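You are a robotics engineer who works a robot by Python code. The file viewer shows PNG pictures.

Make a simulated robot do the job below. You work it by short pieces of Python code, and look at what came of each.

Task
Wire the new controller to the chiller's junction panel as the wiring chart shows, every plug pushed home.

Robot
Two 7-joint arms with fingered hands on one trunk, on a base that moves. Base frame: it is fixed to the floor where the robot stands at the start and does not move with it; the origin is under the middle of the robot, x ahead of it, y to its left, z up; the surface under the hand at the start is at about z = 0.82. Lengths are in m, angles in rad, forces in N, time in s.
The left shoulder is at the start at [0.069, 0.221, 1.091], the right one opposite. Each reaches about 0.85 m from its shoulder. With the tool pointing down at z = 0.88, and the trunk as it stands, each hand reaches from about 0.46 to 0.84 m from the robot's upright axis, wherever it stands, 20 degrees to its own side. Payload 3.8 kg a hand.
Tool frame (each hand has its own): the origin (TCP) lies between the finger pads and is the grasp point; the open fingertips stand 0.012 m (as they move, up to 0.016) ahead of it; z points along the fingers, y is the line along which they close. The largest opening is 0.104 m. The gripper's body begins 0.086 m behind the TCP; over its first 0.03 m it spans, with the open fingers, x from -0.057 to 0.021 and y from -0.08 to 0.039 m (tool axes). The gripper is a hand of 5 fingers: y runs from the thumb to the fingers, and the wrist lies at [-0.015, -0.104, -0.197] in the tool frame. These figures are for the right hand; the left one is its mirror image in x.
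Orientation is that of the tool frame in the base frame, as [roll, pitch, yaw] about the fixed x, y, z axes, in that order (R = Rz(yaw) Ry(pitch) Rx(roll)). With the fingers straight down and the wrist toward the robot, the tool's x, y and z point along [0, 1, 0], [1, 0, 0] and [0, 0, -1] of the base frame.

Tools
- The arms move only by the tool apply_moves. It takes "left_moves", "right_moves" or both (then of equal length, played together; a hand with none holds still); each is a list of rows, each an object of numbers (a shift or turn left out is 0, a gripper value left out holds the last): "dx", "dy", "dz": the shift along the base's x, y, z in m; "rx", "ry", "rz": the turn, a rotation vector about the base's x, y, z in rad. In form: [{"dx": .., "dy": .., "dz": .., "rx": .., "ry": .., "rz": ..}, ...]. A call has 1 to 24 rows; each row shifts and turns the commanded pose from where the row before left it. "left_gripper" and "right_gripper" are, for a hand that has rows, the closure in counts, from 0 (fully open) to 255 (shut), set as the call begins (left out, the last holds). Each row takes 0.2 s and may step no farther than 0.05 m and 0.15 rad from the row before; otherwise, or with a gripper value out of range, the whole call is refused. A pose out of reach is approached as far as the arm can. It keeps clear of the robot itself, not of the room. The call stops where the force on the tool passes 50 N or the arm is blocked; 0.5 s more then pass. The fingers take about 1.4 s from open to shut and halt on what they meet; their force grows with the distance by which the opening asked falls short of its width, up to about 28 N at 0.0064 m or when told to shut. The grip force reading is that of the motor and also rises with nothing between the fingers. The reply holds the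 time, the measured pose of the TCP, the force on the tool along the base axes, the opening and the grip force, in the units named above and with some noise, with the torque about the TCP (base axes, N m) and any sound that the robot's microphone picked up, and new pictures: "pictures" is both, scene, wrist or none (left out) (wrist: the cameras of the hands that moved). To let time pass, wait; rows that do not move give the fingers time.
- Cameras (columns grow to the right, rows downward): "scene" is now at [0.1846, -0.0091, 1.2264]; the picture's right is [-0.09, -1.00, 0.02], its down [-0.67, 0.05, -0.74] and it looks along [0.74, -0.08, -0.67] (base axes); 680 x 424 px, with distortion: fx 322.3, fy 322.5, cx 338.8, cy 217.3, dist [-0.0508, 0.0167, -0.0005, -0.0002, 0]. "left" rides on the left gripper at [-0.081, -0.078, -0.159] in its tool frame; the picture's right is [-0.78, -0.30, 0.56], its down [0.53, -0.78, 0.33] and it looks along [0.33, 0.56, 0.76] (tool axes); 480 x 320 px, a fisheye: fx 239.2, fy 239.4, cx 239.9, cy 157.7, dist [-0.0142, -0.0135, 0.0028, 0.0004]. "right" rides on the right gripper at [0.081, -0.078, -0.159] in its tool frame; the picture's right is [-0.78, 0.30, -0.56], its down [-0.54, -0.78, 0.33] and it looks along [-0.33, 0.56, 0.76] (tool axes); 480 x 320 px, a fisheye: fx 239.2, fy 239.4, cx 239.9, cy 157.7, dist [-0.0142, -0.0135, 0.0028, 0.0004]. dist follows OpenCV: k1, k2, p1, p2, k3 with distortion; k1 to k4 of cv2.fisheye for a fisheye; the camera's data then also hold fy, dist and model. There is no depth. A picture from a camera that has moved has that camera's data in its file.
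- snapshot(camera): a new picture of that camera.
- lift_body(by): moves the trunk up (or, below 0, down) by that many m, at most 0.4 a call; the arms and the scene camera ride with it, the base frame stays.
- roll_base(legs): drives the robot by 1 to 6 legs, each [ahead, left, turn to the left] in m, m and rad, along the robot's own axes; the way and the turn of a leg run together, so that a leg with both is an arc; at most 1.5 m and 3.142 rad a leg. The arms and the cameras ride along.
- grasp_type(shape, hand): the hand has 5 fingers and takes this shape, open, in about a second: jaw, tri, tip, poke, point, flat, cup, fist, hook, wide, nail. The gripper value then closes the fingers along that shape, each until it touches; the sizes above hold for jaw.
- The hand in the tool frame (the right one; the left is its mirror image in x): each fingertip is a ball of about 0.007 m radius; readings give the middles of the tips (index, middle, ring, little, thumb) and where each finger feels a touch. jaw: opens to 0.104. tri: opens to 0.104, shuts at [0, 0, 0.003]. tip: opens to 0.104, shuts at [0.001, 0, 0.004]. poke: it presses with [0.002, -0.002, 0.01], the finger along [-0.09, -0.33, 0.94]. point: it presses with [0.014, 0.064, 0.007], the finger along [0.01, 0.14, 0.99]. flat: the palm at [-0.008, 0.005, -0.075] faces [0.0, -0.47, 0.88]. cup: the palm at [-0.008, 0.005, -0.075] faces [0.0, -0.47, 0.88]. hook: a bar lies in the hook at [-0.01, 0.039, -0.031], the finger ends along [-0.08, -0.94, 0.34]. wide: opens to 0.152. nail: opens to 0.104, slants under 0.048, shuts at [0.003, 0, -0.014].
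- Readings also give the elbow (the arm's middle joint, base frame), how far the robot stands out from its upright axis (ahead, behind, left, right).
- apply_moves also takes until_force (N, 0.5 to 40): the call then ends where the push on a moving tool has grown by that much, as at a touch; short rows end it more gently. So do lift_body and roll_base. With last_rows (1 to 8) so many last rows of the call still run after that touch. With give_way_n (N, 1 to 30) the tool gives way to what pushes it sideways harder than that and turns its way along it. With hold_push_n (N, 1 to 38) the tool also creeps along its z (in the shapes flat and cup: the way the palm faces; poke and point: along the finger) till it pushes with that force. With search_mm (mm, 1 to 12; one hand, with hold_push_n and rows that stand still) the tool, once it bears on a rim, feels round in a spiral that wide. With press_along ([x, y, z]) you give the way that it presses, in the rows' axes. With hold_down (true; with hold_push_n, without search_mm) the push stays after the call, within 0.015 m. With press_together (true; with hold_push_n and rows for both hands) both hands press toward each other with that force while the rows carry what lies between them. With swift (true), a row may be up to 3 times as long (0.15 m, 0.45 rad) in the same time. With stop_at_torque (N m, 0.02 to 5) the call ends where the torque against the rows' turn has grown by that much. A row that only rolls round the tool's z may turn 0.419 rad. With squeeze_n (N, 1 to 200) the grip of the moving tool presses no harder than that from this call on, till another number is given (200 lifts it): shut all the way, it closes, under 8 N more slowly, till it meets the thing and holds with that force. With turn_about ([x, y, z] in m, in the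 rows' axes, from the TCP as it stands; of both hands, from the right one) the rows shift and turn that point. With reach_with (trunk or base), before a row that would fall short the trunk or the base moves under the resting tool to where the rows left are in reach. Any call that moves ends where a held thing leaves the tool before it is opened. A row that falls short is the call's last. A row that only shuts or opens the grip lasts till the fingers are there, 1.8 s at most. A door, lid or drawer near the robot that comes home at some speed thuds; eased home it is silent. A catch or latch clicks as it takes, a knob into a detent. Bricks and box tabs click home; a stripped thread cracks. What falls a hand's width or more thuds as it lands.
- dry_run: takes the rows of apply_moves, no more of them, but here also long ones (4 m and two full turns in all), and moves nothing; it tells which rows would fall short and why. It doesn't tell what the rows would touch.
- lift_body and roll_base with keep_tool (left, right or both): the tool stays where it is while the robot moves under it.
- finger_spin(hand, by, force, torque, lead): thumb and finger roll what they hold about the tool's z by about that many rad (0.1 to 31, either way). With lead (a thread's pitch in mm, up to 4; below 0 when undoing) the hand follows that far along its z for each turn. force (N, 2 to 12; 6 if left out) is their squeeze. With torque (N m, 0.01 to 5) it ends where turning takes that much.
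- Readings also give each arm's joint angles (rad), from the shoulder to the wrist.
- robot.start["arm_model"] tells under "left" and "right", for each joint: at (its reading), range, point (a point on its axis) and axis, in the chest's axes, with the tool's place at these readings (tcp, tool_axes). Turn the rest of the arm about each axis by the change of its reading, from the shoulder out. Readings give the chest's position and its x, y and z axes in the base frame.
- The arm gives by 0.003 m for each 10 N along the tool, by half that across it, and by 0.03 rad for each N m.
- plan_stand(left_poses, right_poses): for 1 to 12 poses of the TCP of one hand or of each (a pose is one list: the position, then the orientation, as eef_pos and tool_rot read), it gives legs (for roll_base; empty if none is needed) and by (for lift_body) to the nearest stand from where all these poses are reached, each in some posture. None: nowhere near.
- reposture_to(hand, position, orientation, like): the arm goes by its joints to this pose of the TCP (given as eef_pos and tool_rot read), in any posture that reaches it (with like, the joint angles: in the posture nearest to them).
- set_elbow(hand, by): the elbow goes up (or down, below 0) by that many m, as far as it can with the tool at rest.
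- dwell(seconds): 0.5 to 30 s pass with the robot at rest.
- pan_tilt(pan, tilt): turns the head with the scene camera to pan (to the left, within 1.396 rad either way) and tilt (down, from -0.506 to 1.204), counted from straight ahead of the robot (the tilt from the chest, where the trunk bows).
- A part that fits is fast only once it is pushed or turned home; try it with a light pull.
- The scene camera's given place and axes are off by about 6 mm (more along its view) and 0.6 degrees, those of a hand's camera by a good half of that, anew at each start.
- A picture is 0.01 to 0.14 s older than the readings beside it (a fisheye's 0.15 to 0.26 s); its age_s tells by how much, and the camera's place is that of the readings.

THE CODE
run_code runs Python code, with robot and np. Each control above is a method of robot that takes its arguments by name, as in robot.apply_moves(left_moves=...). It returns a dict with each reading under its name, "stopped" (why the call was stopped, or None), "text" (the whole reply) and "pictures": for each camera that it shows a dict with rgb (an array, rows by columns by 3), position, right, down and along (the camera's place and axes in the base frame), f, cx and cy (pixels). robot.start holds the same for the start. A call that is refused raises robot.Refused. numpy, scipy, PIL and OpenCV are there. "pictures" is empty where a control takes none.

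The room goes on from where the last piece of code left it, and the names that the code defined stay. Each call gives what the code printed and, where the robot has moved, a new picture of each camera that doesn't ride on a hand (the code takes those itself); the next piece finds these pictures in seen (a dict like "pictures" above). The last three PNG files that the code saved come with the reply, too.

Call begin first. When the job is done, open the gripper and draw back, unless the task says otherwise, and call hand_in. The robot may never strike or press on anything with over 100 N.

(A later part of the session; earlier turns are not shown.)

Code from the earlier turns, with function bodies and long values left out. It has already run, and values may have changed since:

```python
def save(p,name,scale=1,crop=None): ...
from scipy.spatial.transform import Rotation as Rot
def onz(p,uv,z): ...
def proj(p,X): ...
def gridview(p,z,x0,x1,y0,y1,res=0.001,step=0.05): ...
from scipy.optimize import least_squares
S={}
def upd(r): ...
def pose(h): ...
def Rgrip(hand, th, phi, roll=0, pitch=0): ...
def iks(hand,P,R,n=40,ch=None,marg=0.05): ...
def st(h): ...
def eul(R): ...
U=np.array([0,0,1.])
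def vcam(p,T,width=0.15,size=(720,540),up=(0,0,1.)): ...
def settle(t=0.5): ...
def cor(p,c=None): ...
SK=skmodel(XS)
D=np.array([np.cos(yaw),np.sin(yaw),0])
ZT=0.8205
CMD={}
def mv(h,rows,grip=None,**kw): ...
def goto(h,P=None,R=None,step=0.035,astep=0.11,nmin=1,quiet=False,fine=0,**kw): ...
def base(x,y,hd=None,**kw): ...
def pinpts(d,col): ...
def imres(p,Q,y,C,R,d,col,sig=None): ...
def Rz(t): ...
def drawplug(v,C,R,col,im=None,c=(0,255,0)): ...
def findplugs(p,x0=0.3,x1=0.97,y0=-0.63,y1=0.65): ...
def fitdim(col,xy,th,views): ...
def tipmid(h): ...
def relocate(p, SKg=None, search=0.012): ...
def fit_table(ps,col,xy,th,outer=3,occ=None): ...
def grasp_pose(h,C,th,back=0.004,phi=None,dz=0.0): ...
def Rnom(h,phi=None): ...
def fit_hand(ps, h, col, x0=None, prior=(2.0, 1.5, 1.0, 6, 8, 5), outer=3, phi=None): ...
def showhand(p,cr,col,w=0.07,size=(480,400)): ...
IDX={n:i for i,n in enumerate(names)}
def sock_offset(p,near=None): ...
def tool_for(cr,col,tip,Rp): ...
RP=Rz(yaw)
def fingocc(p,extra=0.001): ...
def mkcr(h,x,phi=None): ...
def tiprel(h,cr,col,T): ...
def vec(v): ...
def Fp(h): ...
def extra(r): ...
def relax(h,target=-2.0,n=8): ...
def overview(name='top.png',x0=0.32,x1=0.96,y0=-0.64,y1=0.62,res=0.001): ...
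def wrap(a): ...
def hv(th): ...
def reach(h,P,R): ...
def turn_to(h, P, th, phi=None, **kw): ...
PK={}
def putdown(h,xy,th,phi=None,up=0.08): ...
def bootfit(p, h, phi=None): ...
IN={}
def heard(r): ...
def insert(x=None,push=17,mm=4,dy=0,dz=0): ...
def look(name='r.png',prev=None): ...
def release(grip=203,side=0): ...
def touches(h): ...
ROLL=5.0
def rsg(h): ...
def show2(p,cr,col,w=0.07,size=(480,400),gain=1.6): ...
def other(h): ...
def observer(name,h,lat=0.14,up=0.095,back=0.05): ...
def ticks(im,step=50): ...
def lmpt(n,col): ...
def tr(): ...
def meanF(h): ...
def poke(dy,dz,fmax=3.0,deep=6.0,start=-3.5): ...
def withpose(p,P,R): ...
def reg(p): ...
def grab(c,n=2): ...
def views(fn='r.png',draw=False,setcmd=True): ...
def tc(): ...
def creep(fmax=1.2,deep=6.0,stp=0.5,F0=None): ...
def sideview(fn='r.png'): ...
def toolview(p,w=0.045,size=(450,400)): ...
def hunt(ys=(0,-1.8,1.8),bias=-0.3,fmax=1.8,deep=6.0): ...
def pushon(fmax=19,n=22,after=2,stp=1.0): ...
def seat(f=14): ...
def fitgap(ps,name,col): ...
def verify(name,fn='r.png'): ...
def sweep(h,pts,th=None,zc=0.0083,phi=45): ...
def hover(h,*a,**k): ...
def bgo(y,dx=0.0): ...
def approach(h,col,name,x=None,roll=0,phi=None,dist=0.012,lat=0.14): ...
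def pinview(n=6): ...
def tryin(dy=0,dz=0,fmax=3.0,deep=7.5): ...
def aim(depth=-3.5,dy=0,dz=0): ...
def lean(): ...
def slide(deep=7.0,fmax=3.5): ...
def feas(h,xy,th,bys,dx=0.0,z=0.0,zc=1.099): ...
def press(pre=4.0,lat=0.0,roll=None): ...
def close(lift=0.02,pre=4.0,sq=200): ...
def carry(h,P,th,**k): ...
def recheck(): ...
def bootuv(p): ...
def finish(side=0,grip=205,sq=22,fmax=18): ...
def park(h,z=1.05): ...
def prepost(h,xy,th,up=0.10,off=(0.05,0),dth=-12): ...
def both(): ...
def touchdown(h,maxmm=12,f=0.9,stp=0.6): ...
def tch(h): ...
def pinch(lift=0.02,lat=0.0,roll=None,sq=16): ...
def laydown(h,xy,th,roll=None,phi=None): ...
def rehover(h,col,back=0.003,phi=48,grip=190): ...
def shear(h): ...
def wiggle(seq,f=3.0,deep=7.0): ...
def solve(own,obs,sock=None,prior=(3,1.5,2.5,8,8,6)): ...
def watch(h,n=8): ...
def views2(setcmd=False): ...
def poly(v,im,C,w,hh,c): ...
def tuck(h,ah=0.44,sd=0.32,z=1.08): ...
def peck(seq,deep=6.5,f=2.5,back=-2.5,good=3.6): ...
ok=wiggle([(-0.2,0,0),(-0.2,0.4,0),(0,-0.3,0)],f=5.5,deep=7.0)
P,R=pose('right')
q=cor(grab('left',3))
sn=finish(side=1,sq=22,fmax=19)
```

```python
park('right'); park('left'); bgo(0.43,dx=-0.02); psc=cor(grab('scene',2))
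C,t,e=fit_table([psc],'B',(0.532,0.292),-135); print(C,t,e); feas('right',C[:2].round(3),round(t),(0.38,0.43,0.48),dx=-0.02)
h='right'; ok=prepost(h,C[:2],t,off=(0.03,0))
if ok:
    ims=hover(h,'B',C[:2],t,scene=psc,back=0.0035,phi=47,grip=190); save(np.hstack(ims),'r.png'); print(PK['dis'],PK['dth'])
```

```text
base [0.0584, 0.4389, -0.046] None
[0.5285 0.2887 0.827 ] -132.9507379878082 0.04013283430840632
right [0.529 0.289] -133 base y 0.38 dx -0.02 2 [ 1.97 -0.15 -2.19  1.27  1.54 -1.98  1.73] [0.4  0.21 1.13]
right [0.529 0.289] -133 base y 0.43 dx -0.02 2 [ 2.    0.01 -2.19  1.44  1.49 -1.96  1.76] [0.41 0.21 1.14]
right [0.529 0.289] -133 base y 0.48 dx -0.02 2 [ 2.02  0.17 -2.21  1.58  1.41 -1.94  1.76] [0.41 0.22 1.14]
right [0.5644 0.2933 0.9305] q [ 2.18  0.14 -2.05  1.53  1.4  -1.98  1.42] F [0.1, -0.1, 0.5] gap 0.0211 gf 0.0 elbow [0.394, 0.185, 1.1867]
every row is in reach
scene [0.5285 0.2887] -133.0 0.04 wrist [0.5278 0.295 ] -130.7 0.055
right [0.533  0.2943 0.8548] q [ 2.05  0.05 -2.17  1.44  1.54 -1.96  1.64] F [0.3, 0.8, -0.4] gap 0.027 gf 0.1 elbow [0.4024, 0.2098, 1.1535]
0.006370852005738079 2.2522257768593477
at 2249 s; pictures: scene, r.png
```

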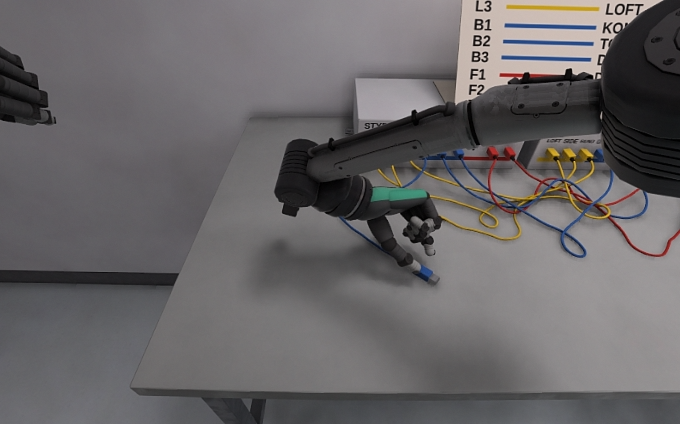

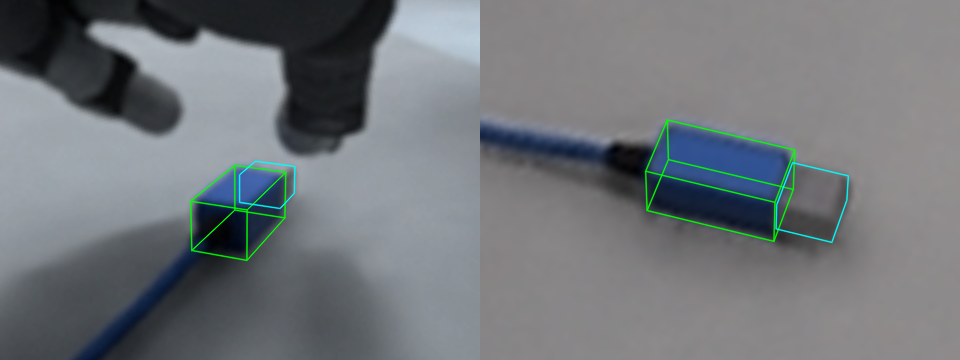

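```python
ok=pinch(sq=22); print(ok)
```

```text
touch 0.7 along -1.5 F [-0.3 -0.7 -0.3] shear [  0.8 -16.2   0.3] [  1.  -15.5   1. ] gap 0.0088 22.0
True
at 2266 s; pictures: scene, r2.png
```

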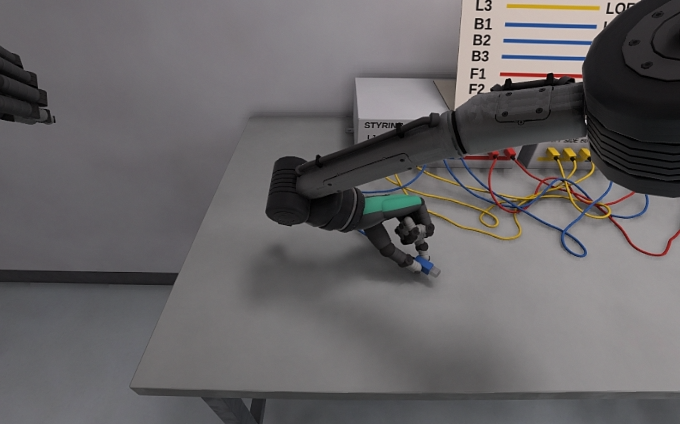

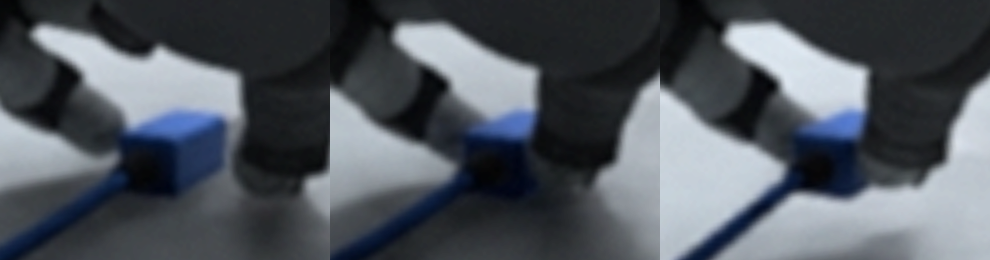

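```python
h='right'; CMD.clear()
ok=carry(h,[0.55,0.265,0.91],-120,phi=47) and carry(h,[0.58,0.19,0.95],-85,phi=47) and carry(h,[0.60,0.10,0.96],-55,phi=47)
if ok:
    base(0.06+0.049*0.15,0.15,keep_tool='right'); ok=carry(h,[0.61,-0.06,0.96],-35,phi=47) and carry(h,[0.63,-0.15,0.95],-15,phi=47)
if ok: base(0.06-0.049*0.09,-0.09,keep_tool='right')
print(shear(h),meanF(h)); st(h)
```

```text
carry [0.5502 0.2639 0.9122] [-0.5 -0.5  0.6] 0.0088 None
carry [0.5795 0.1891 0.9515] [-0.1 -0.6 -0.4] 0.0075 None
goto right stopped: None err [-0.0007 -0.0008  0.0039] 0.009 F [-0.3, 0.1, -0.1]
carry [0.5993 0.0992 0.9639] [-0.3  0.1 -0.1] 0.0084 None
base [0.07, 0.1487, -0.048] None
carry [ 0.6108 -0.0597  0.9604] [0.1 0.3 0.1] 0.0081 None
carry [ 0.6302 -0.1504  0.9498] [ 0.5  0.  -0.3] 0.0081 None
base [0.0545, -0.0915, -0.05] None
[  0.3 -14.7   2.2] [ 0.0617 -0.2373  0.    ]
right [ 0.6304 -0.1508  0.9498] q [ 2.14  0.75 -1.94  2.05  0.83 -0.69  0.13] F [0.0, -0.2, 0.0] gap 0.0081 gf 22.0 elbow [0.3247, -0.5037, 1.1605]
at 2301 s; pictures: scene
```

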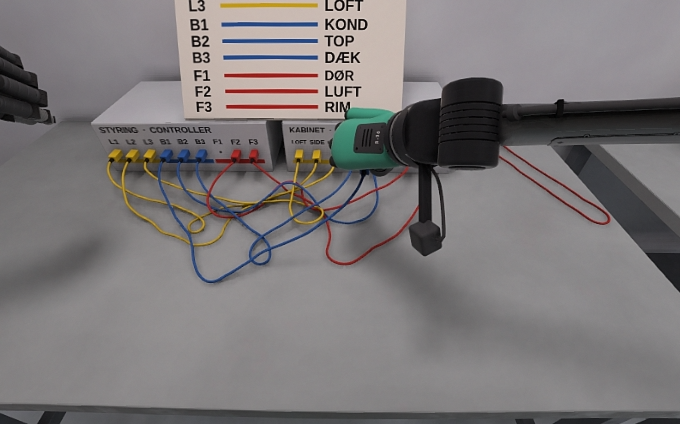

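```python
approach('right','B','KOND',[PK['along']-0.5,-3.0,-1,-5,0,0],roll=0,dist=0.007,phi=47)
IN['dip']=0; watch('right',3); views2(True); print(lean(),meanF('right'))
```

```text
right [ 0.7543 -0.2149  0.8768] q [ 1.78  0.72 -1.81  1.43  1.97 -0.31 -1.4 ] F [0.9, -0.3, -1.3] gap 0.008 gf 22.5 elbow [0.3434, -0.4955, 1.0856]
own [0. 0. 0.] [] 0 obs [0. 0. 0.] 0 0 tip [-7.   0.9  0.7]
thumb x -0.1 -0.1 -0.1 gf 21.9 gap 0.008 [  0.3 -14.    0.9]
own [0. 0. 0.] [] 0 obs [0. 0. 0.] 0 0 tip [-7.   1.   0.8]
47.06578776455409 [ 0.5895  0.229  -0.21  ]
at 2314 s; pictures: scene, r.png
```

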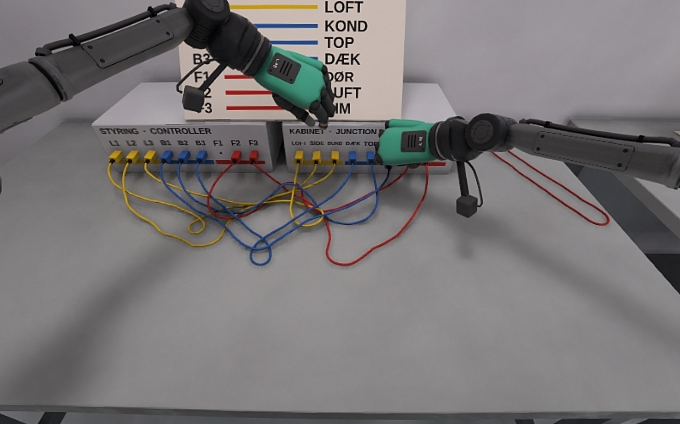

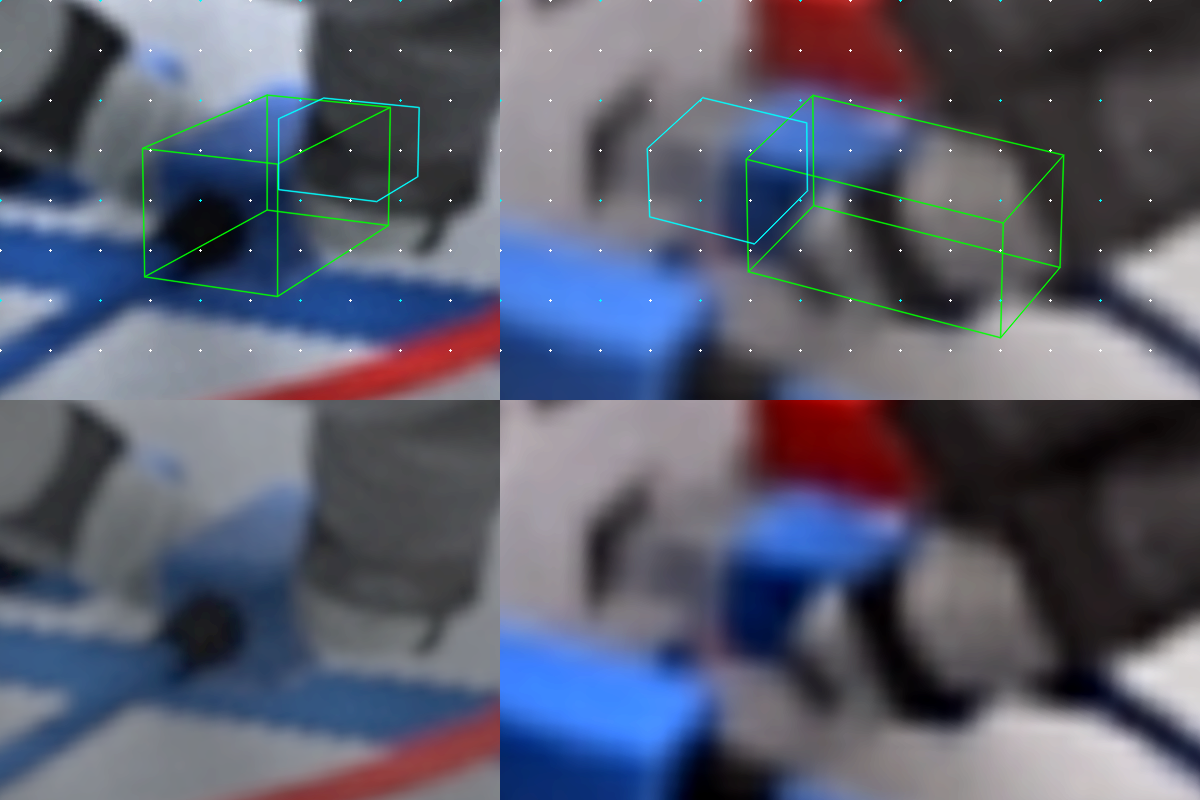

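```python
solve({'blt':(158,158),'brt':(280,170),'brd':(280,295,8),'flt':(285,82),'base':(218,225,8)},{'flt':(722,150),'fld':(726,262),'frt':(790,85,8),'hlt':(622,140,8),'hrt':(678,85,9),'hld':(625,202,9),'bld':(968,325,8)},sock=(618,145))
aim(-3,-0.7,0); print(lean()); ok=slide(6.5,2.5); both()
```

```text
socket shift px [ 3. -1.]
x [ 0.4 -3.1 -1.3 -4.8 -2.1 -1.1  0.3 -0.   0.1] max res 2.2 tip [-4.4  0.3  1.5]
45.015003226614915
slide -1.0:0.4 1.0:0.8 2.3:1.9 3.5:2.7 F [-2.7  0.1 -0.8] 21.8
own [0. 0. 0.] [] 0 obs [0. 0. 0.] 0 0 tip [ 3.5 -0.7  0. ]
at 2321 s; pictures: scene, r.png
```

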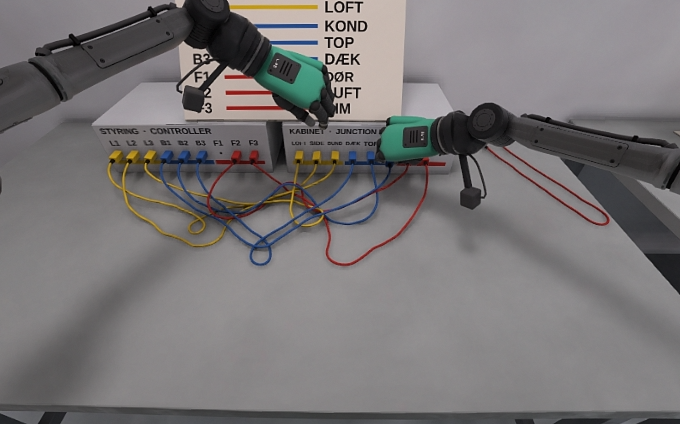

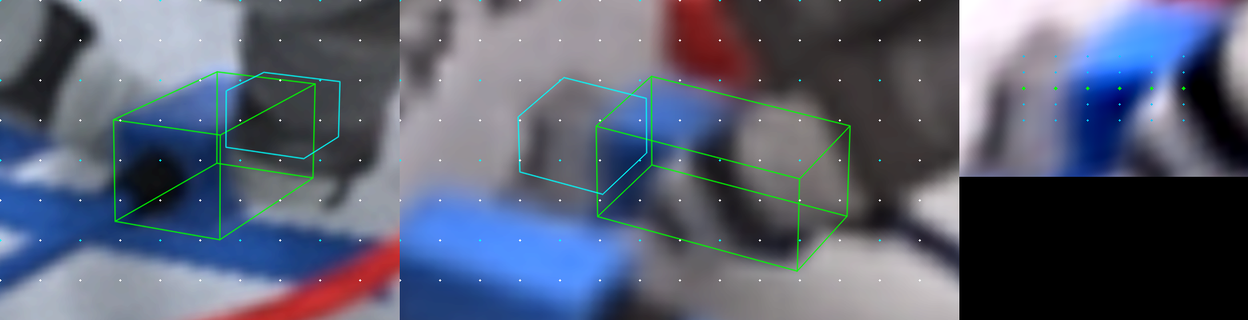

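```python
ok=wiggle([(0,-0.3,0),(0,-0.3,2),(0,-0.3,-2),(0,0,0)],f=5.5,deep=6.0); print(ok)
if ok: sn=finish(side=0,grip=209,sq=22,fmax=19); print(sn)
else: both()
```

```text
[0.0, -0.3, 0.0] d6.7 F[-3.2  0.4 -0.3]
True
push 8:4 9:5 10:6 11:9 12:9 13:9 14:11 15:12 16:8['heard: snap'] 17:9 18:10 cmd [17.7 -0.7 -0.3] meas [13.1 -0.7  0.4] [-9.5 -1.1  0.5] 0.0085 21.9
released [-0.5  2.8  2.2] [-0.2  0.2 -0.7]
gap fit KOND [0.5 0.1 1.7 2.7]
True
at 2342 s; pictures: scene, r.png
```

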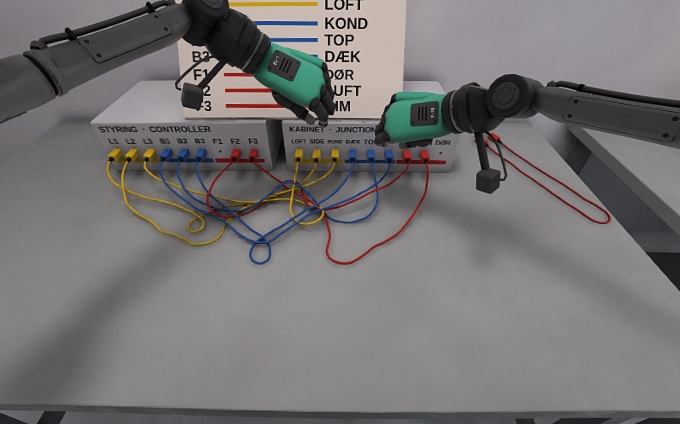

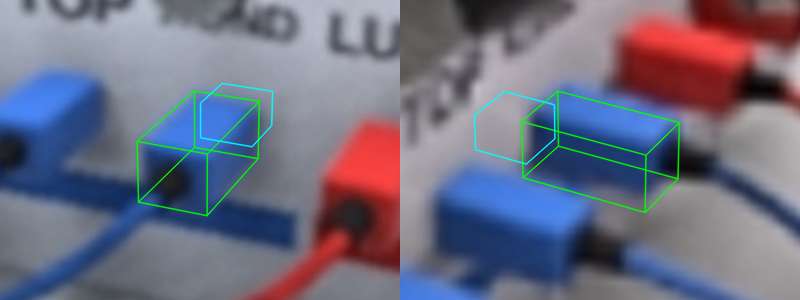

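```python
park('left'); goto('right',CMD['right'][0]-D*0.06+U*0.05); tuck('right',0.50,0.30,1.05); bgo(-0.28,dx=0.04); psc=cor(grab('scene',3))
save(gridview(psc,ZT+0.004,0.55,1.02,-0.80,-0.25,0.0007),'top.png')
o=findplugs(psc,0.84,0.97,-0.6,-0.42); print(o)
for xy in ((0.917,-0.505),(0.902,-0.469)): print(fit_table([psc],'R',xy,18))
feas('right',(0.915,-0.505),18,(-0.28,-0.35),dx=0.04); feas('right',(0.915,-0.505),18,(-0.28,-0.35),dx=0.08)
```

```text
goto left stopped: None err [ 0.0033  0.0009 -0.0026] 0.006 F [-0.5, 0.9, 0.5]
base [0.0896, -0.2796, -0.043] None
[('R', np.float64(0.9200243478260869), np.float64(-0.508464347826087), 575), ('R', np.float64(0.9042422018348624), np.float64(-0.4700440366972477), 545)]
(array([ 0.9196, -0.5098,  0.8267]), np.float64(21.290131735884867), np.float64(0.09297478154848848))
(array([ 0.9038, -0.4711,  0.8267]), np.float64(21.027609480299507), np.float64(0.10709072162039271))
right (0.915, -0.505) 18 base y -0.28 dx 0.04 none
right (0.915, -0.505) 18 base y -0.35 dx 0.04 none
right (0.915, -0.505) 18 base y -0.28 dx 0.08 none
right (0.915, -0.505) 18 base y -0.35 dx 0.08 none
at 2350 s; pictures: scene, top.png
```

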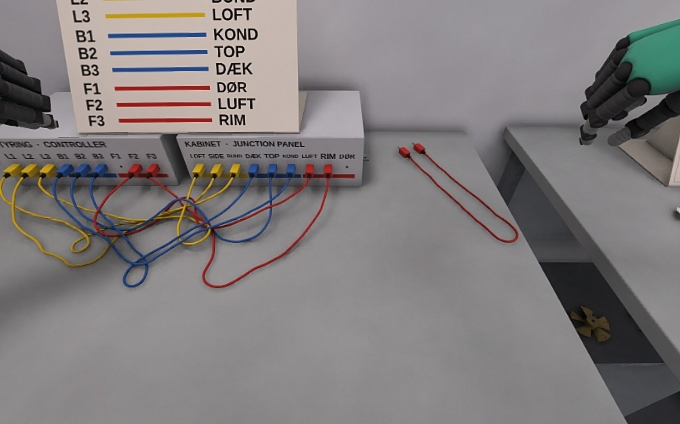

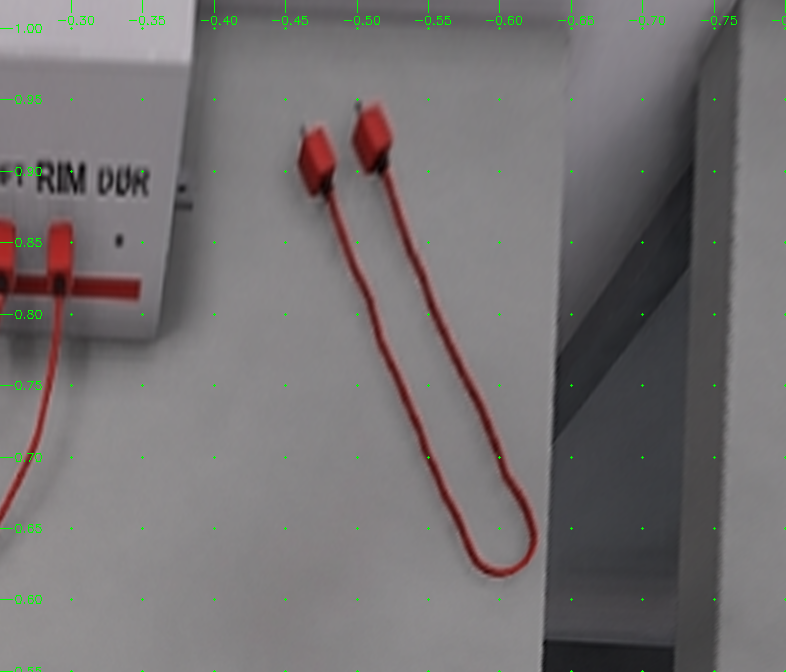

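```python
print({k:S[k] for k in S if 'trunk' in k or 'stands' in k or 'chest' in k})
for phi in (46,55,65):
    P,R=grasp_pose('right',[0.9196,-0.5098,0],21,0.004,phi)
    print(phi,reach('right',P,R)[:420])
    print(robot.plan_stand(right_poses=[list(P)+list(Rot.from_matrix(R).as_euler('xyz'))])['text'][:300])
```

```text
{'trunk travel left (down, up)': [-0.177, 0.279], 'stands out': [0.55, 0.365, 0.567, 0.564], 'chest position': [0.1161, -0.2861, 1.1021], 'chest axes': [[0.978, -0.0472, -0.2031], [0.0485, 0.9988, 0.0015], [0.2028, -0.0113, 0.9792]]}
46 right hand would fall short: row 4, 5 (row 4: the arm is stretched; short by 0.021 m and 0.035 rad; no clear posture reaches the last pose from here; it does with the base 0.1 m ahead and 0.0 to the left and the trunk moved by -0.15; with reach_with the robot looks for a place from which the rows are in reach)
right fingertips at the last pose, as now bent (base frame): [[0.909, -0.493, 0.829], [0.888, -0.524, 0.87],
legs: [[0.075, 0.0, 0.0], [0.0, 0.0, 0.524]]
by: 0.0
55 right hand would fall short: row 5 (row 5: the arm is stretched; short by 0.085 m and 0.14 rad; the last pose is in reach with the trunk moved by -0.15 m; with reach_with the robot looks for a place from which the rows are in reach)
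right fingertips at the last pose, as now bent (base frame): [[0.909, -0.494, 0.828], [0.882, -0.527, 0.865], [0.885, -0.529, 0.883], [0.887, -0.529, 0.896], [0.92, -0.526, 0.829]]
legs: [[0.075, 0.0, 0.0], [0.0, 0.0, 0.524]]
by: 0.0
65 right hand would fall short: row 5 (row 5: the arm is stretched; short by 0.071 m and 0.157 rad; the last pose is in reach with the trunk moved by -0.1 m; with reach_with the robot looks for a place from which the rows are in reach)
right fingertips at the last pose, as now bent (base frame): [[0.909, -0.494, 0.829], [0.877, -0.529, 0.858], [0.877, -0.532, 0.877], [0.877, -0.533, 0.889], [0.921, -0.526, 0.829]]
legs: [[0.075, 0.0, 0.0]]
by: -0.1
at 2350 s; pictures: scene
```

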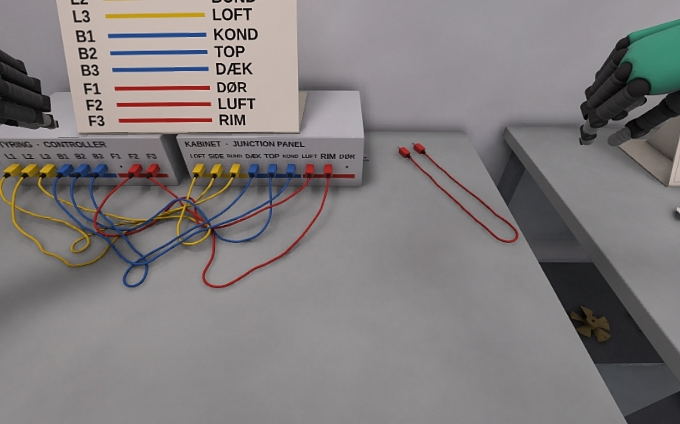

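```python
r=upd(robot.pan_tilt(pan=-0.5,tilt=1.2)); p=r['pictures']['scene']; save(np.clip(p['rgb']*1.5,0,255).astype(np.uint8),'r.png',1.6); pdown=p
print(p['position'])
```

```text
[ 0.2156 -0.3162  1.186 ]
at 2351 s; pictures: scene, r.png
```

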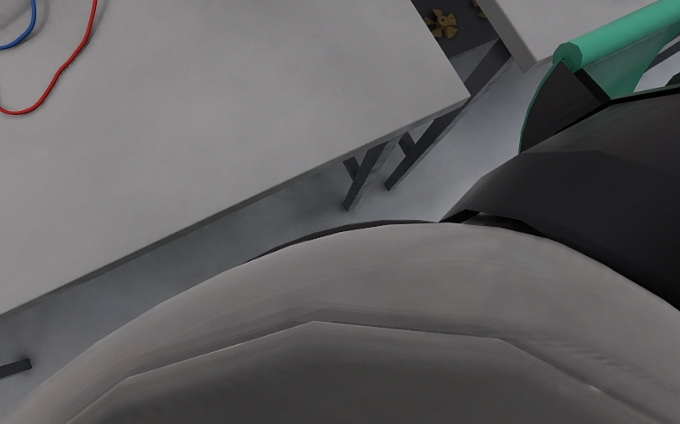

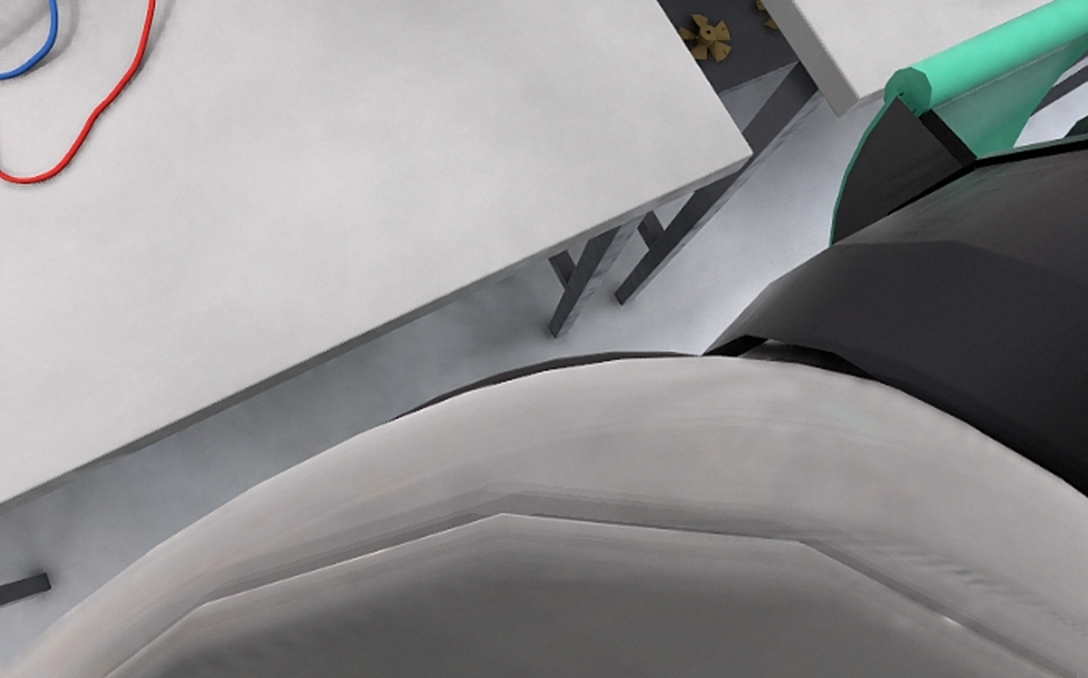

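```python
print('leg',onz(pdown,(347,209),0.0) if True else None)
upd(robot.pan_tilt(pan=0,tilt=0.55))
CMD.pop('left',None); turn_to('left',[0.52,0.10,1.05],-50,0); st('left'); p=grab('left',2); save(np.clip(p['rgb']*1.5,0,255).astype(np.uint8),'r.png',2.2); print(p['position'])
```

```text
leg [[ 0.3658 -0.5773  0.    ]]
goto left stopped: None err [-0.0026 -0.0035  0.003 ] 0.072 F [-0.8, 0.4, 0.8]
left [0.5174 0.0965 1.053 ] q [ 2.97  1.08 -2.58  1.44  2.52 -2.03 -2.09] F [-0.8, 0.4, 0.8] gap 0.0067 gf 0.0 elbow [0.2723, 0.1839, 1.1955]
[0.5133 0.2053 1.2143]
at 2358 s; pictures: scene, r.png
```

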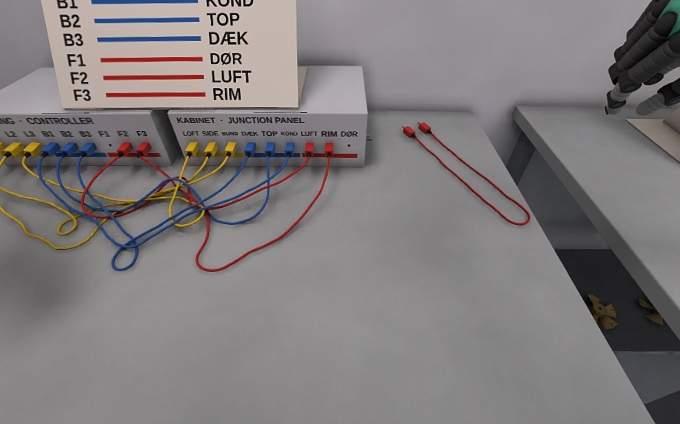

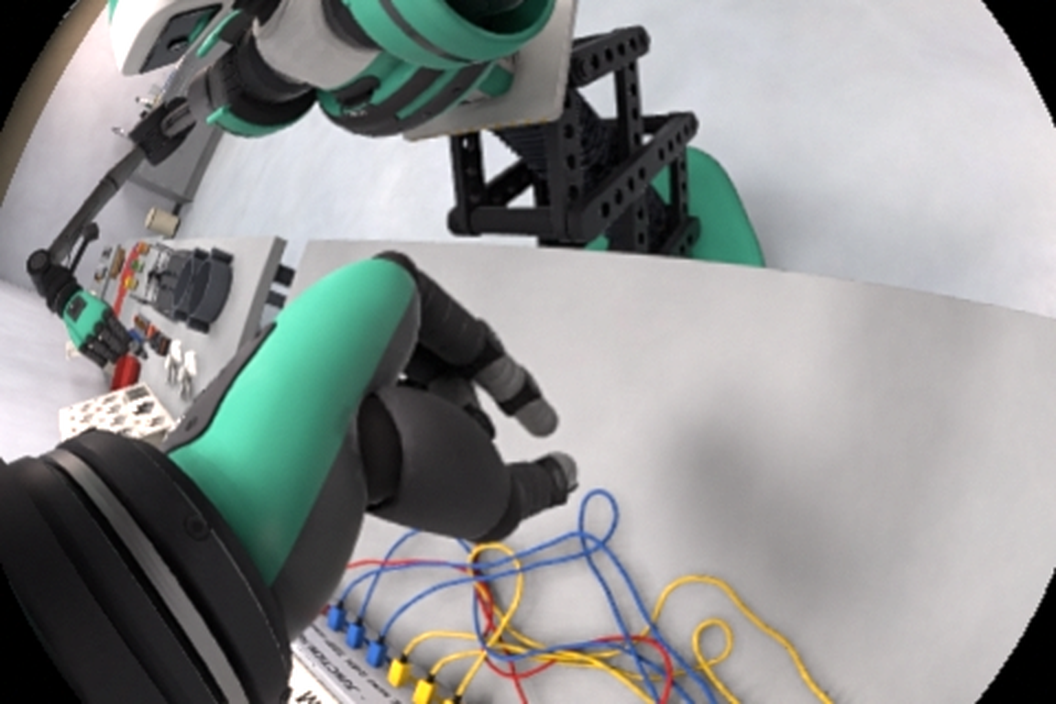

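```python
pA=cor(p); CMD.pop('left',None); turn_to('left',[0.40,0.20,1.0],-35,0); st('left'); p=grab('left',2); pB=cor(p); save(np.clip(p['rgb']*1.5,0,255).astype(np.uint8),'r.png',2.2); print(p['position'])
```

```text
goto left stopped: None err [ 0.1178 -0.1035  0.0528] 0.254 F [-0.2, 0.3, -0.7]
left [0.5178 0.0965 1.0528] q [ 2.88  1.09 -2.58  1.44  2.5  -1.99 -2.12] F [-0.2, 0.3, -0.7] gap 0.0067 gf 0.1 elbow [0.2692, 0.1839, 1.2103]
[0.5138 0.2053 1.2144]
at 2359 s; pictures: scene, r.png
```

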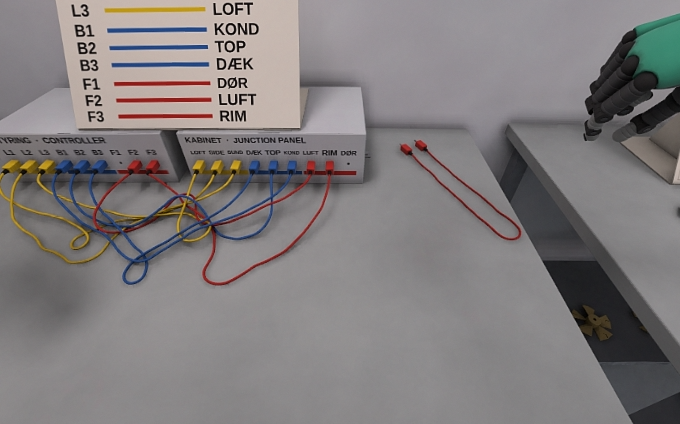

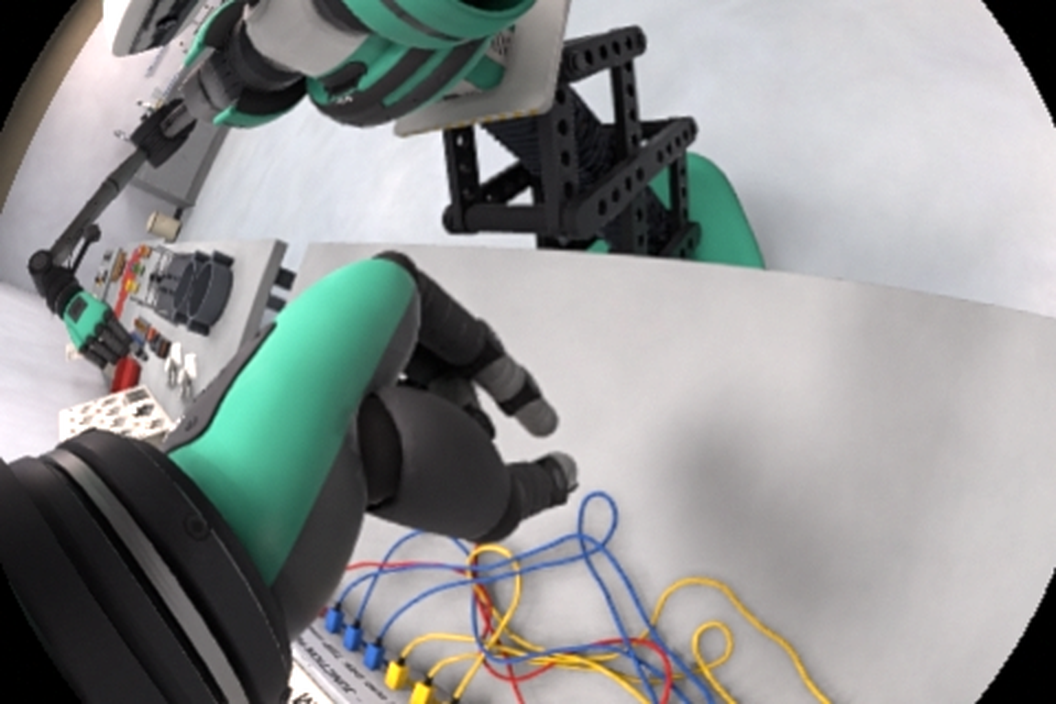

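```python
bx,by,bh=S['robot x, y, heading']; a_=np.array([np.cos(bh),np.sin(bh),0]); l_=np.array([-np.sin(bh),np.cos(bh),0])
def f(z):
    c=np.array([bx,by,z[2]])+a_*z[0]
    return np.r_[proj(pB,c+l_*z[1])[0]-np.array([585,220])/2.2,proj(pB,c-l_*z[1])[0]-np.array([449,217])/2.2]
s=least_squares(f,[0.2,0.1,0.8]); print(s.x,s.fun); print(onz(pB,np.array([540,247])/2.2,ZT),onz(pB,np.array([900,285])/2.2,ZT))
park('left'); st('left')
```

```text
[0.1422 0.1299 0.6952] [ 0.0123 -0.4397  0.0087  0.5467]
[[ 0.3334 -0.1172  0.8205]] [[0.3507 0.2261 0.8205]]
goto left stopped: None err [ 0.003   0.001  -0.0036] 0.003 F [-0.4, 0.2, -0.1]
left [0.6379 0.0734 1.0464] q [ 2.68  1.61 -2.14  1.77  2.19 -1.11 -1.71] F [-0.4, 0.2, -0.1] gap 0.0067 gf 0.0 elbow [0.2043, 0.2263, 1.0889]
at 2362 s; pictures: scene
```

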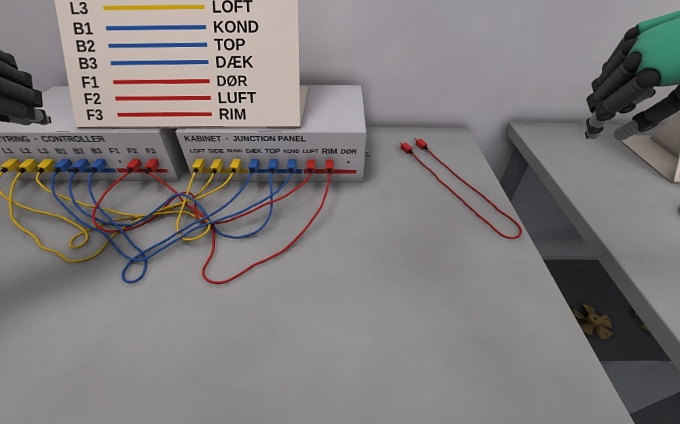

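```python
for z in (0.15,0.3):
    X=onz(pB,np.array([[695,153],[725,175],[750,225],[763,265]])/2.2,z); print(z,[(round((x-[bx,by,0])@a_,2),round((x-[bx,by,0])@l_,2)) for x in X])
def feas2(h,xy,th,b,phi=46,zc=1.10):
    cR=Rz(b[2])@Rot.from_euler('y',0.208).as_matrix(); ch=(np.array([b[0]+0.028*np.cos(b[2]),b[1]+0.028*np.sin(b[2]),zc]),cR)
    P,R=grasp_pose(h,[*xy,0],th,0.004,phi); R=Rgrip(h,th,phi,ROLL*rsg(h)); Q,pts=iks(h,P,R,ch=ch,marg=0.03); m=(Q[:,0]>0.9)&(Q[:,4]>-0.5) if len(Q) else []
    print(b,th,len(Q),[Q[m][i].round(2).tolist() for i in range(0,int(np.sum(m)),max(1,int(np.sum(m))//2))] if len(Q) else None)
for b in ((0.078,-0.35,0.42),(0.078,-0.32,0.55),(0.078,-0.35,0.55)):
    for th in (21,12): feas2('right',(0.9196,-0.5098),th,b)
```

```text
0.15 [(np.float64(-0.34), np.float64(0.01)), (np.float64(-0.27), np.float64(0.1)), (np.float64(-0.14), np.float64(0.18)), (np.float64(-0.04), np.float64(0.23))]
0.3 [(np.float64(-0.23), np.float64(0.08)), (np.float64(-0.18), np.float64(0.16)), (np.float64(-0.06), np.float64(0.23)), (np.float64(0.02), np.float64(0.27))]
(0.078, -0.35, 0.42) 21 0 None
(0.078, -0.35, 0.42) 12 23 [[1.57, 0.97, -1.68, 0.65, 2.83, -0.92, -2.48], [1.75, 0.33, 2.12, 0.65, 2.22, 1.39, 0.3]]
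(0.078, -0.32, 0.55) 21 0 None
(0.078, -0.32, 0.55) 12 29 [[1.46, 1.23, -1.55, 0.75, 2.83, -0.95, -2.52], [1.41, 1.23, -1.47, 0.74, -0.36, 0.96, 0.64], [1.86, 0.57, 2.3, 0.75, 1.97, 1.42, 0.18]]
(0.078, -0.35, 0.55) 21 21 [[1.49, 1.05, -1.57, 0.46, 2.83, -1.19, -2.61], [1.69, 0.62, 2.2, 0.46, 2.11, 1.51, 0.27]]
(0.078, -0.35, 0.55) 12 28 [[1.51, 1.23, -1.62, 0.84, 2.83, -0.87, -2.48], [1.4, 1.23, -1.44, 0.84, -0.42, 0.88, 0.7], [1.88, 0.48, 2.27, 0.84, 2.02, 1.4, 0.16]]
at 2362 s; pictures: none, as the robot has not moved
```

```python
def legs_to(x,y,hd):
    bx,by,bh=S['robot x, y, heading']; d=np.array([x-bx,y-by]); c,s_=np.cos(bh),np.sin(bh); L=[]
    if np.linalg.norm(d)>0.004: L.append([float(c*d[0]+s_*d[1]),float(-s_*d[0]+c*d[1]),0.0])
    if abs(hd-bh)>0.02: L.append([0,0,float(hd-bh)])
    return L
r=upd(robot.roll_base(legs=legs_to(0.055,-0.30,0.66))); CMD.clear(); print(S['robot x, y, heading'],r['stopped'])
r=upd(robot.roll_base(legs=legs_to(0.072,-0.30,S['robot x, y, heading'][2]))); print(S['robot x, y, heading'],r['stopped'],heard(r))
b=tuple(S['robot x, y, heading']); st('right')
for th in (15,9): feas2('right',(0.9196,-0.5098),th,b)
for th in (21,15): feas2('right',(0.9038,-0.4711),th,b)
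upd(robot.pan_tilt(pan=-0.8,tilt=0.5))
```

```text
[0.0567, -0.3036, 0.663] None
[0.0715, -0.2973, 0.673] None []
right [ 0.654  -0.2208  1.0497] q [ 2.33  1.35 -1.76  1.73  2.23 -1.35 -1.26] F [0.3, -1.1, 0.7] gap 0.0204 gf 0.0 elbow [0.5026, -0.592, 1.1317]
(0.0715, -0.2973, 0.673) 15 18 [[1.17, 1.31, -1.19, 0.55, 2.77, -1.17, -2.59], [1.72, 1.29, -2.23, 0.55, 0.2, 1.16, 0.4]]
(0.0715, -0.2973, 0.673) 9 25 [[1.39, 0.6, 1.6, 0.79, -0.18, -1.67, -2.7], [1.95, 1.4, -2.36, 0.79, 0.11, 0.94, 0.46]]
(0.0715, -0.2973, 0.673) 21 29 [[1.18, 1.35, -1.23, 0.7, 2.79, -1.15, -2.61], [1.78, 1.33, -2.17, 0.7, 0.06, 1.13, 0.4], [1.89, 0.78, 2.37, 0.7, 1.8, 1.53, 0.1]]
(0.0715, -0.2973, 0.673) 15 28 [[1.08, 1.44, -1.19, 0.89, 2.83, -0.96, -2.54], [1.84, 1.43, -2.14, 0.89, -0.05, 0.94, 0.49], [1.96, 0.69, 2.29, 0.89, 1.89, 1.48, 0.06]]
at 2367 s; pictures: scene
```

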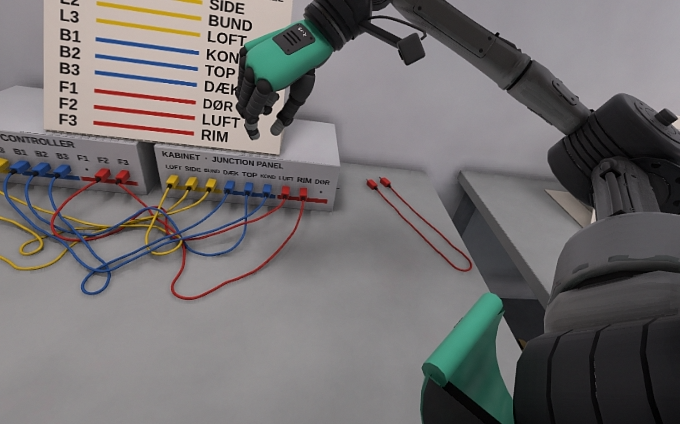

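```python
h='right'; psc=cor(grab('scene',3))
C1,t1,e=fit_table([psc],'R',(0.9196,-0.5098),21); C2,t2,e2=fit_table([psc],'R',(0.9038,-0.4711),21); print(C1,t1,e,C2,t2,e2)
CMD.pop(h,None); goto(h,[0.72,-0.47,1.0],Rgrip(h,0,35)); st(h)
print([ (j['range']) for j in robot.start['arm_model']['right']['joints']] if 'joints' in robot.start['arm_model']['right'] else robot.start['arm_model']['right'].keys())
for xy,th in ((C1,10),(C2,20)):
    P,R=grasp_pose(h,xy,th,0.004,46); print(reach(h,P,Rgrip(h,th,46,6))[:260])
```

```text
[ 0.9197 -0.5104  0.8267] 23.468108906581755 0.1224890448011989 [ 0.9042 -0.4717  0.8267] 21.927721193112266 0.14367753903267363
right [ 0.7225 -0.4696  1.002 ] q [ 2.36  2.08 -1.67  1.96  1.76 -1.25 -1.22] F [0.6, 0.5, 0.1] gap 0.0204 gf 0.0 elbow [0.3545, -0.6963, 1.0239]
dict_keys(['at', 'range', 'point', 'axis', 'slides', 'tcp', 'tool_axes'])
every row is in reach
right fingertips at the last pose, as now bent (base frame): [[0.914, -0.494, 0.832], [0.888, -0.524, 0.871], [0.894, -0.528, 0.888], [0.898, -0.53, 0.9], [0.919, -0.528, 0.829]]
every row is in reach
right fingertips at the last pose, as now bent (base frame): [[0.896, -0.457, 0.832], [0.876, -0.491, 0.871], [0.882, -0.494, 0.888], [0.886, -0.495, 0.9], [0.907, -0.489, 0.829]]
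at 2369 s; pictures: scene
```

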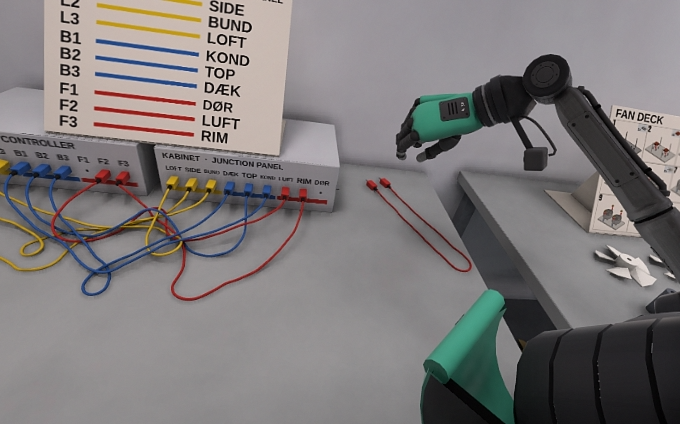

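```python
P,R=grasp_pose(h,C1,11,0.003,46); goto(h,P+U*0.07-hv(11)*0.03,R,grip=195); r=goto(h,P+U*0.025,R,step=0.015,until_force=5); settle(); st(h)
p=cor(grab(h,3)); Ca,ta,e=fit_table([p],'R',C1[:2],t1,occ=fingocc(p)); Cb,tb,eb=fit_table([p],'R',C2[:2],t2,occ=fingocc(p)); print(Ca,ta,e,Cb,tb,eb)
v=vcam(p,Ca+U*0.008,0.16,(640,480)); im=np.clip(v['rgb']*1.4,0,255).astype(np.uint8); drawplug(v,Ca,Rz(np.radians(ta)),'R',im); drawplug(v,Cb,Rz(np.radians(tb)),'R',im); save(im,'r.png')
```

```text
goto right stopped: None err [ 0.0002 -0.0012  0.0045] 0.003 F [-0.6, 0.6, -0.3]
right [ 0.9139 -0.5116  0.8585] q [ 2.17  1.48 -2.33  0.88  2.88 -0.94 -2.52] F [0.2, 0.0, 0.4] gap 0.0251 gf 0.1 elbow [0.4848, -0.6169, 1.0838]
[ 0.9188 -0.5111  0.8267] 23.82389006894131 0.06622680258945571 [ 0.9024 -0.4728  0.8267] 24.832548611975874 0.060126111640860944
at 2374 s; pictures: scene, r.png
```

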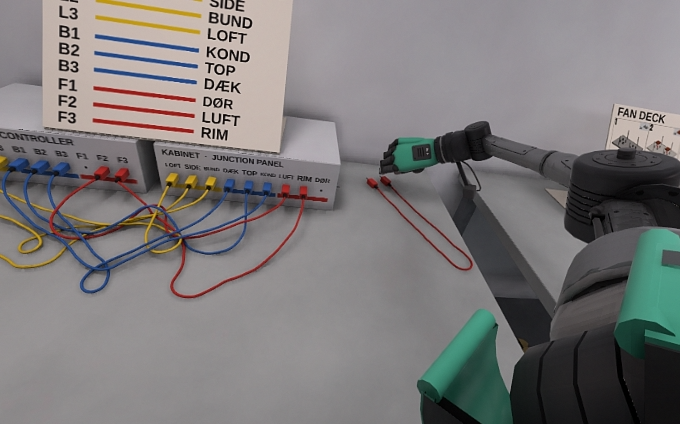

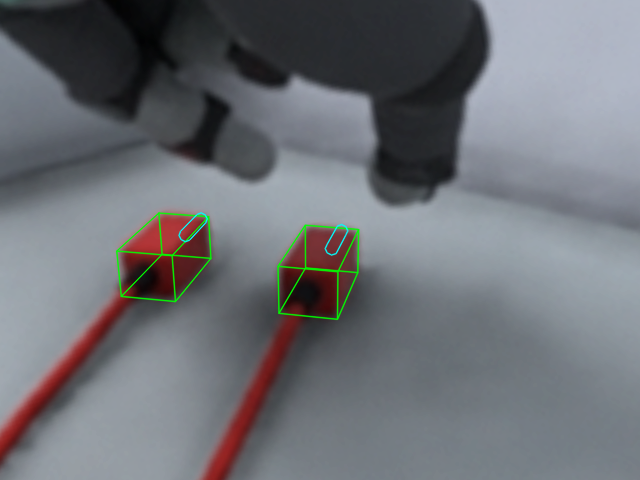

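```python
print(robot.start['arm_model']['right']['range'], S['chest position'])
PK.update(h=h,col='R',C=Ca,th=13,rev=False,phi=46,back=0.002,toolw=p['tool'])
ok=pinch(sq=14,lift=0.02); print(ok); st(h)
```

```text
[[-1.15192, 2.96706], [-0.40143, 2.56563], [-2.56563, 2.56563], [0.03491, 2.51327], [-2.86234, 2.86234], [-2.00713, 2.00713], [-3.00197, 3.00197]] [0.0976, -0.2766, 1.0933]
touch 2.5 along -2.1 F [-0.1 -0.2  0.2] shear [ -0.7 -15.2  -0.2] [ -0.8 -15.4  -0. ] gap 0.0115 14.1
True
right [ 0.9139 -0.5109  0.8537] q [ 0.67  1.23 -0.13  0.69  2.14 -1.22 -2.35] F [0.9, -1.0, 0.3] gap 0.0115 gf 14.1 elbow [0.4892, -0.5957, 1.0114]
at 2390 s; pictures: scene, r2.png
```

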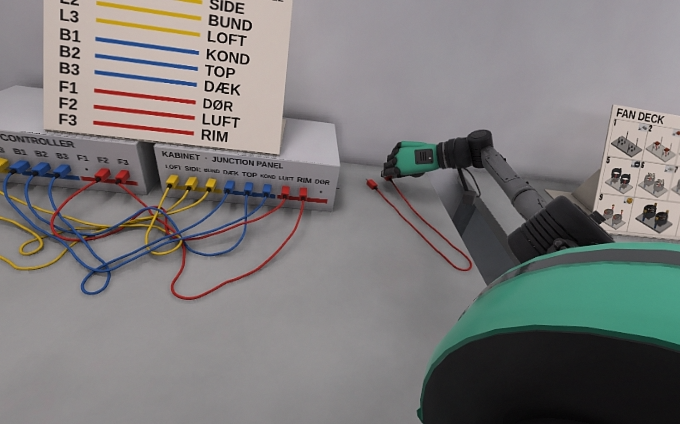

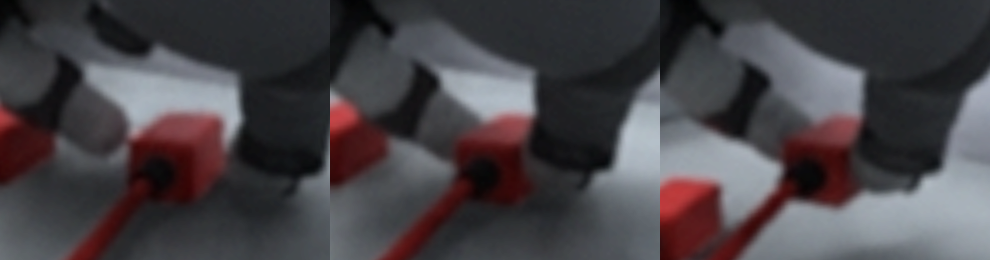

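```python
P,_=grasp_pose(h,[0.895,-0.524,0],8,0.002,46); R=Rgrip(h,8,46,6)
goto(h,P+U*0.012,R,step=0.006,quiet=True); goto(h,P+U*0.006,R,step=0.004,quiet=True); print(touchdown(h,10,f=1.2,stp=1.0)); mv(h,[vec(U*0.0005),{},{}],grip=192); settle(); goto(h,CMD[h][0]+U*0.03,step=0.007,quiet=True); settle(); st(h)
P,R=grasp_pose(h,Cb,16,0.002,46); r=goto(h,P+U*0.028,R,step=0.012,until_force=5,grip=196); settle(); st(h)
p=cor(grab(h,3)); Cb,tb,eb=fit_table([p],'R',Cb[:2],tb,occ=fingocc(p)); print(Cb,tb,eb)
v=vcam(p,Cb+U*0.008,0.18,(640,480)); im=np.clip(v['rgb']*1.4,0,255).astype(np.uint8); drawplug(v,Cb,Rz(np.radians(tb)),'R',im); save(im,'r.png')
```

```text
True
right [ 0.8922 -0.5246  0.8618] q [-0.03  1.32  0.35  1.    2.3  -1.03 -2.24] F [0.6, -0.1, -0.5] gap 0.0248 gf 0.1 elbow [0.4505, -0.6426, 1.0174]
right [ 0.8989 -0.474   0.8576] q [ 0.37  1.35 -0.06  1.    2.23 -1.06 -2.27] F [0.8, 0.5, -0.1] gap 0.0231 gf 0.0 elbow [0.4761, -0.621, 1.0233]
[ 0.9022 -0.4731  0.8267] 24.362603481479283 0.07650167709774239
at 2404 s; pictures: scene, r.png
```

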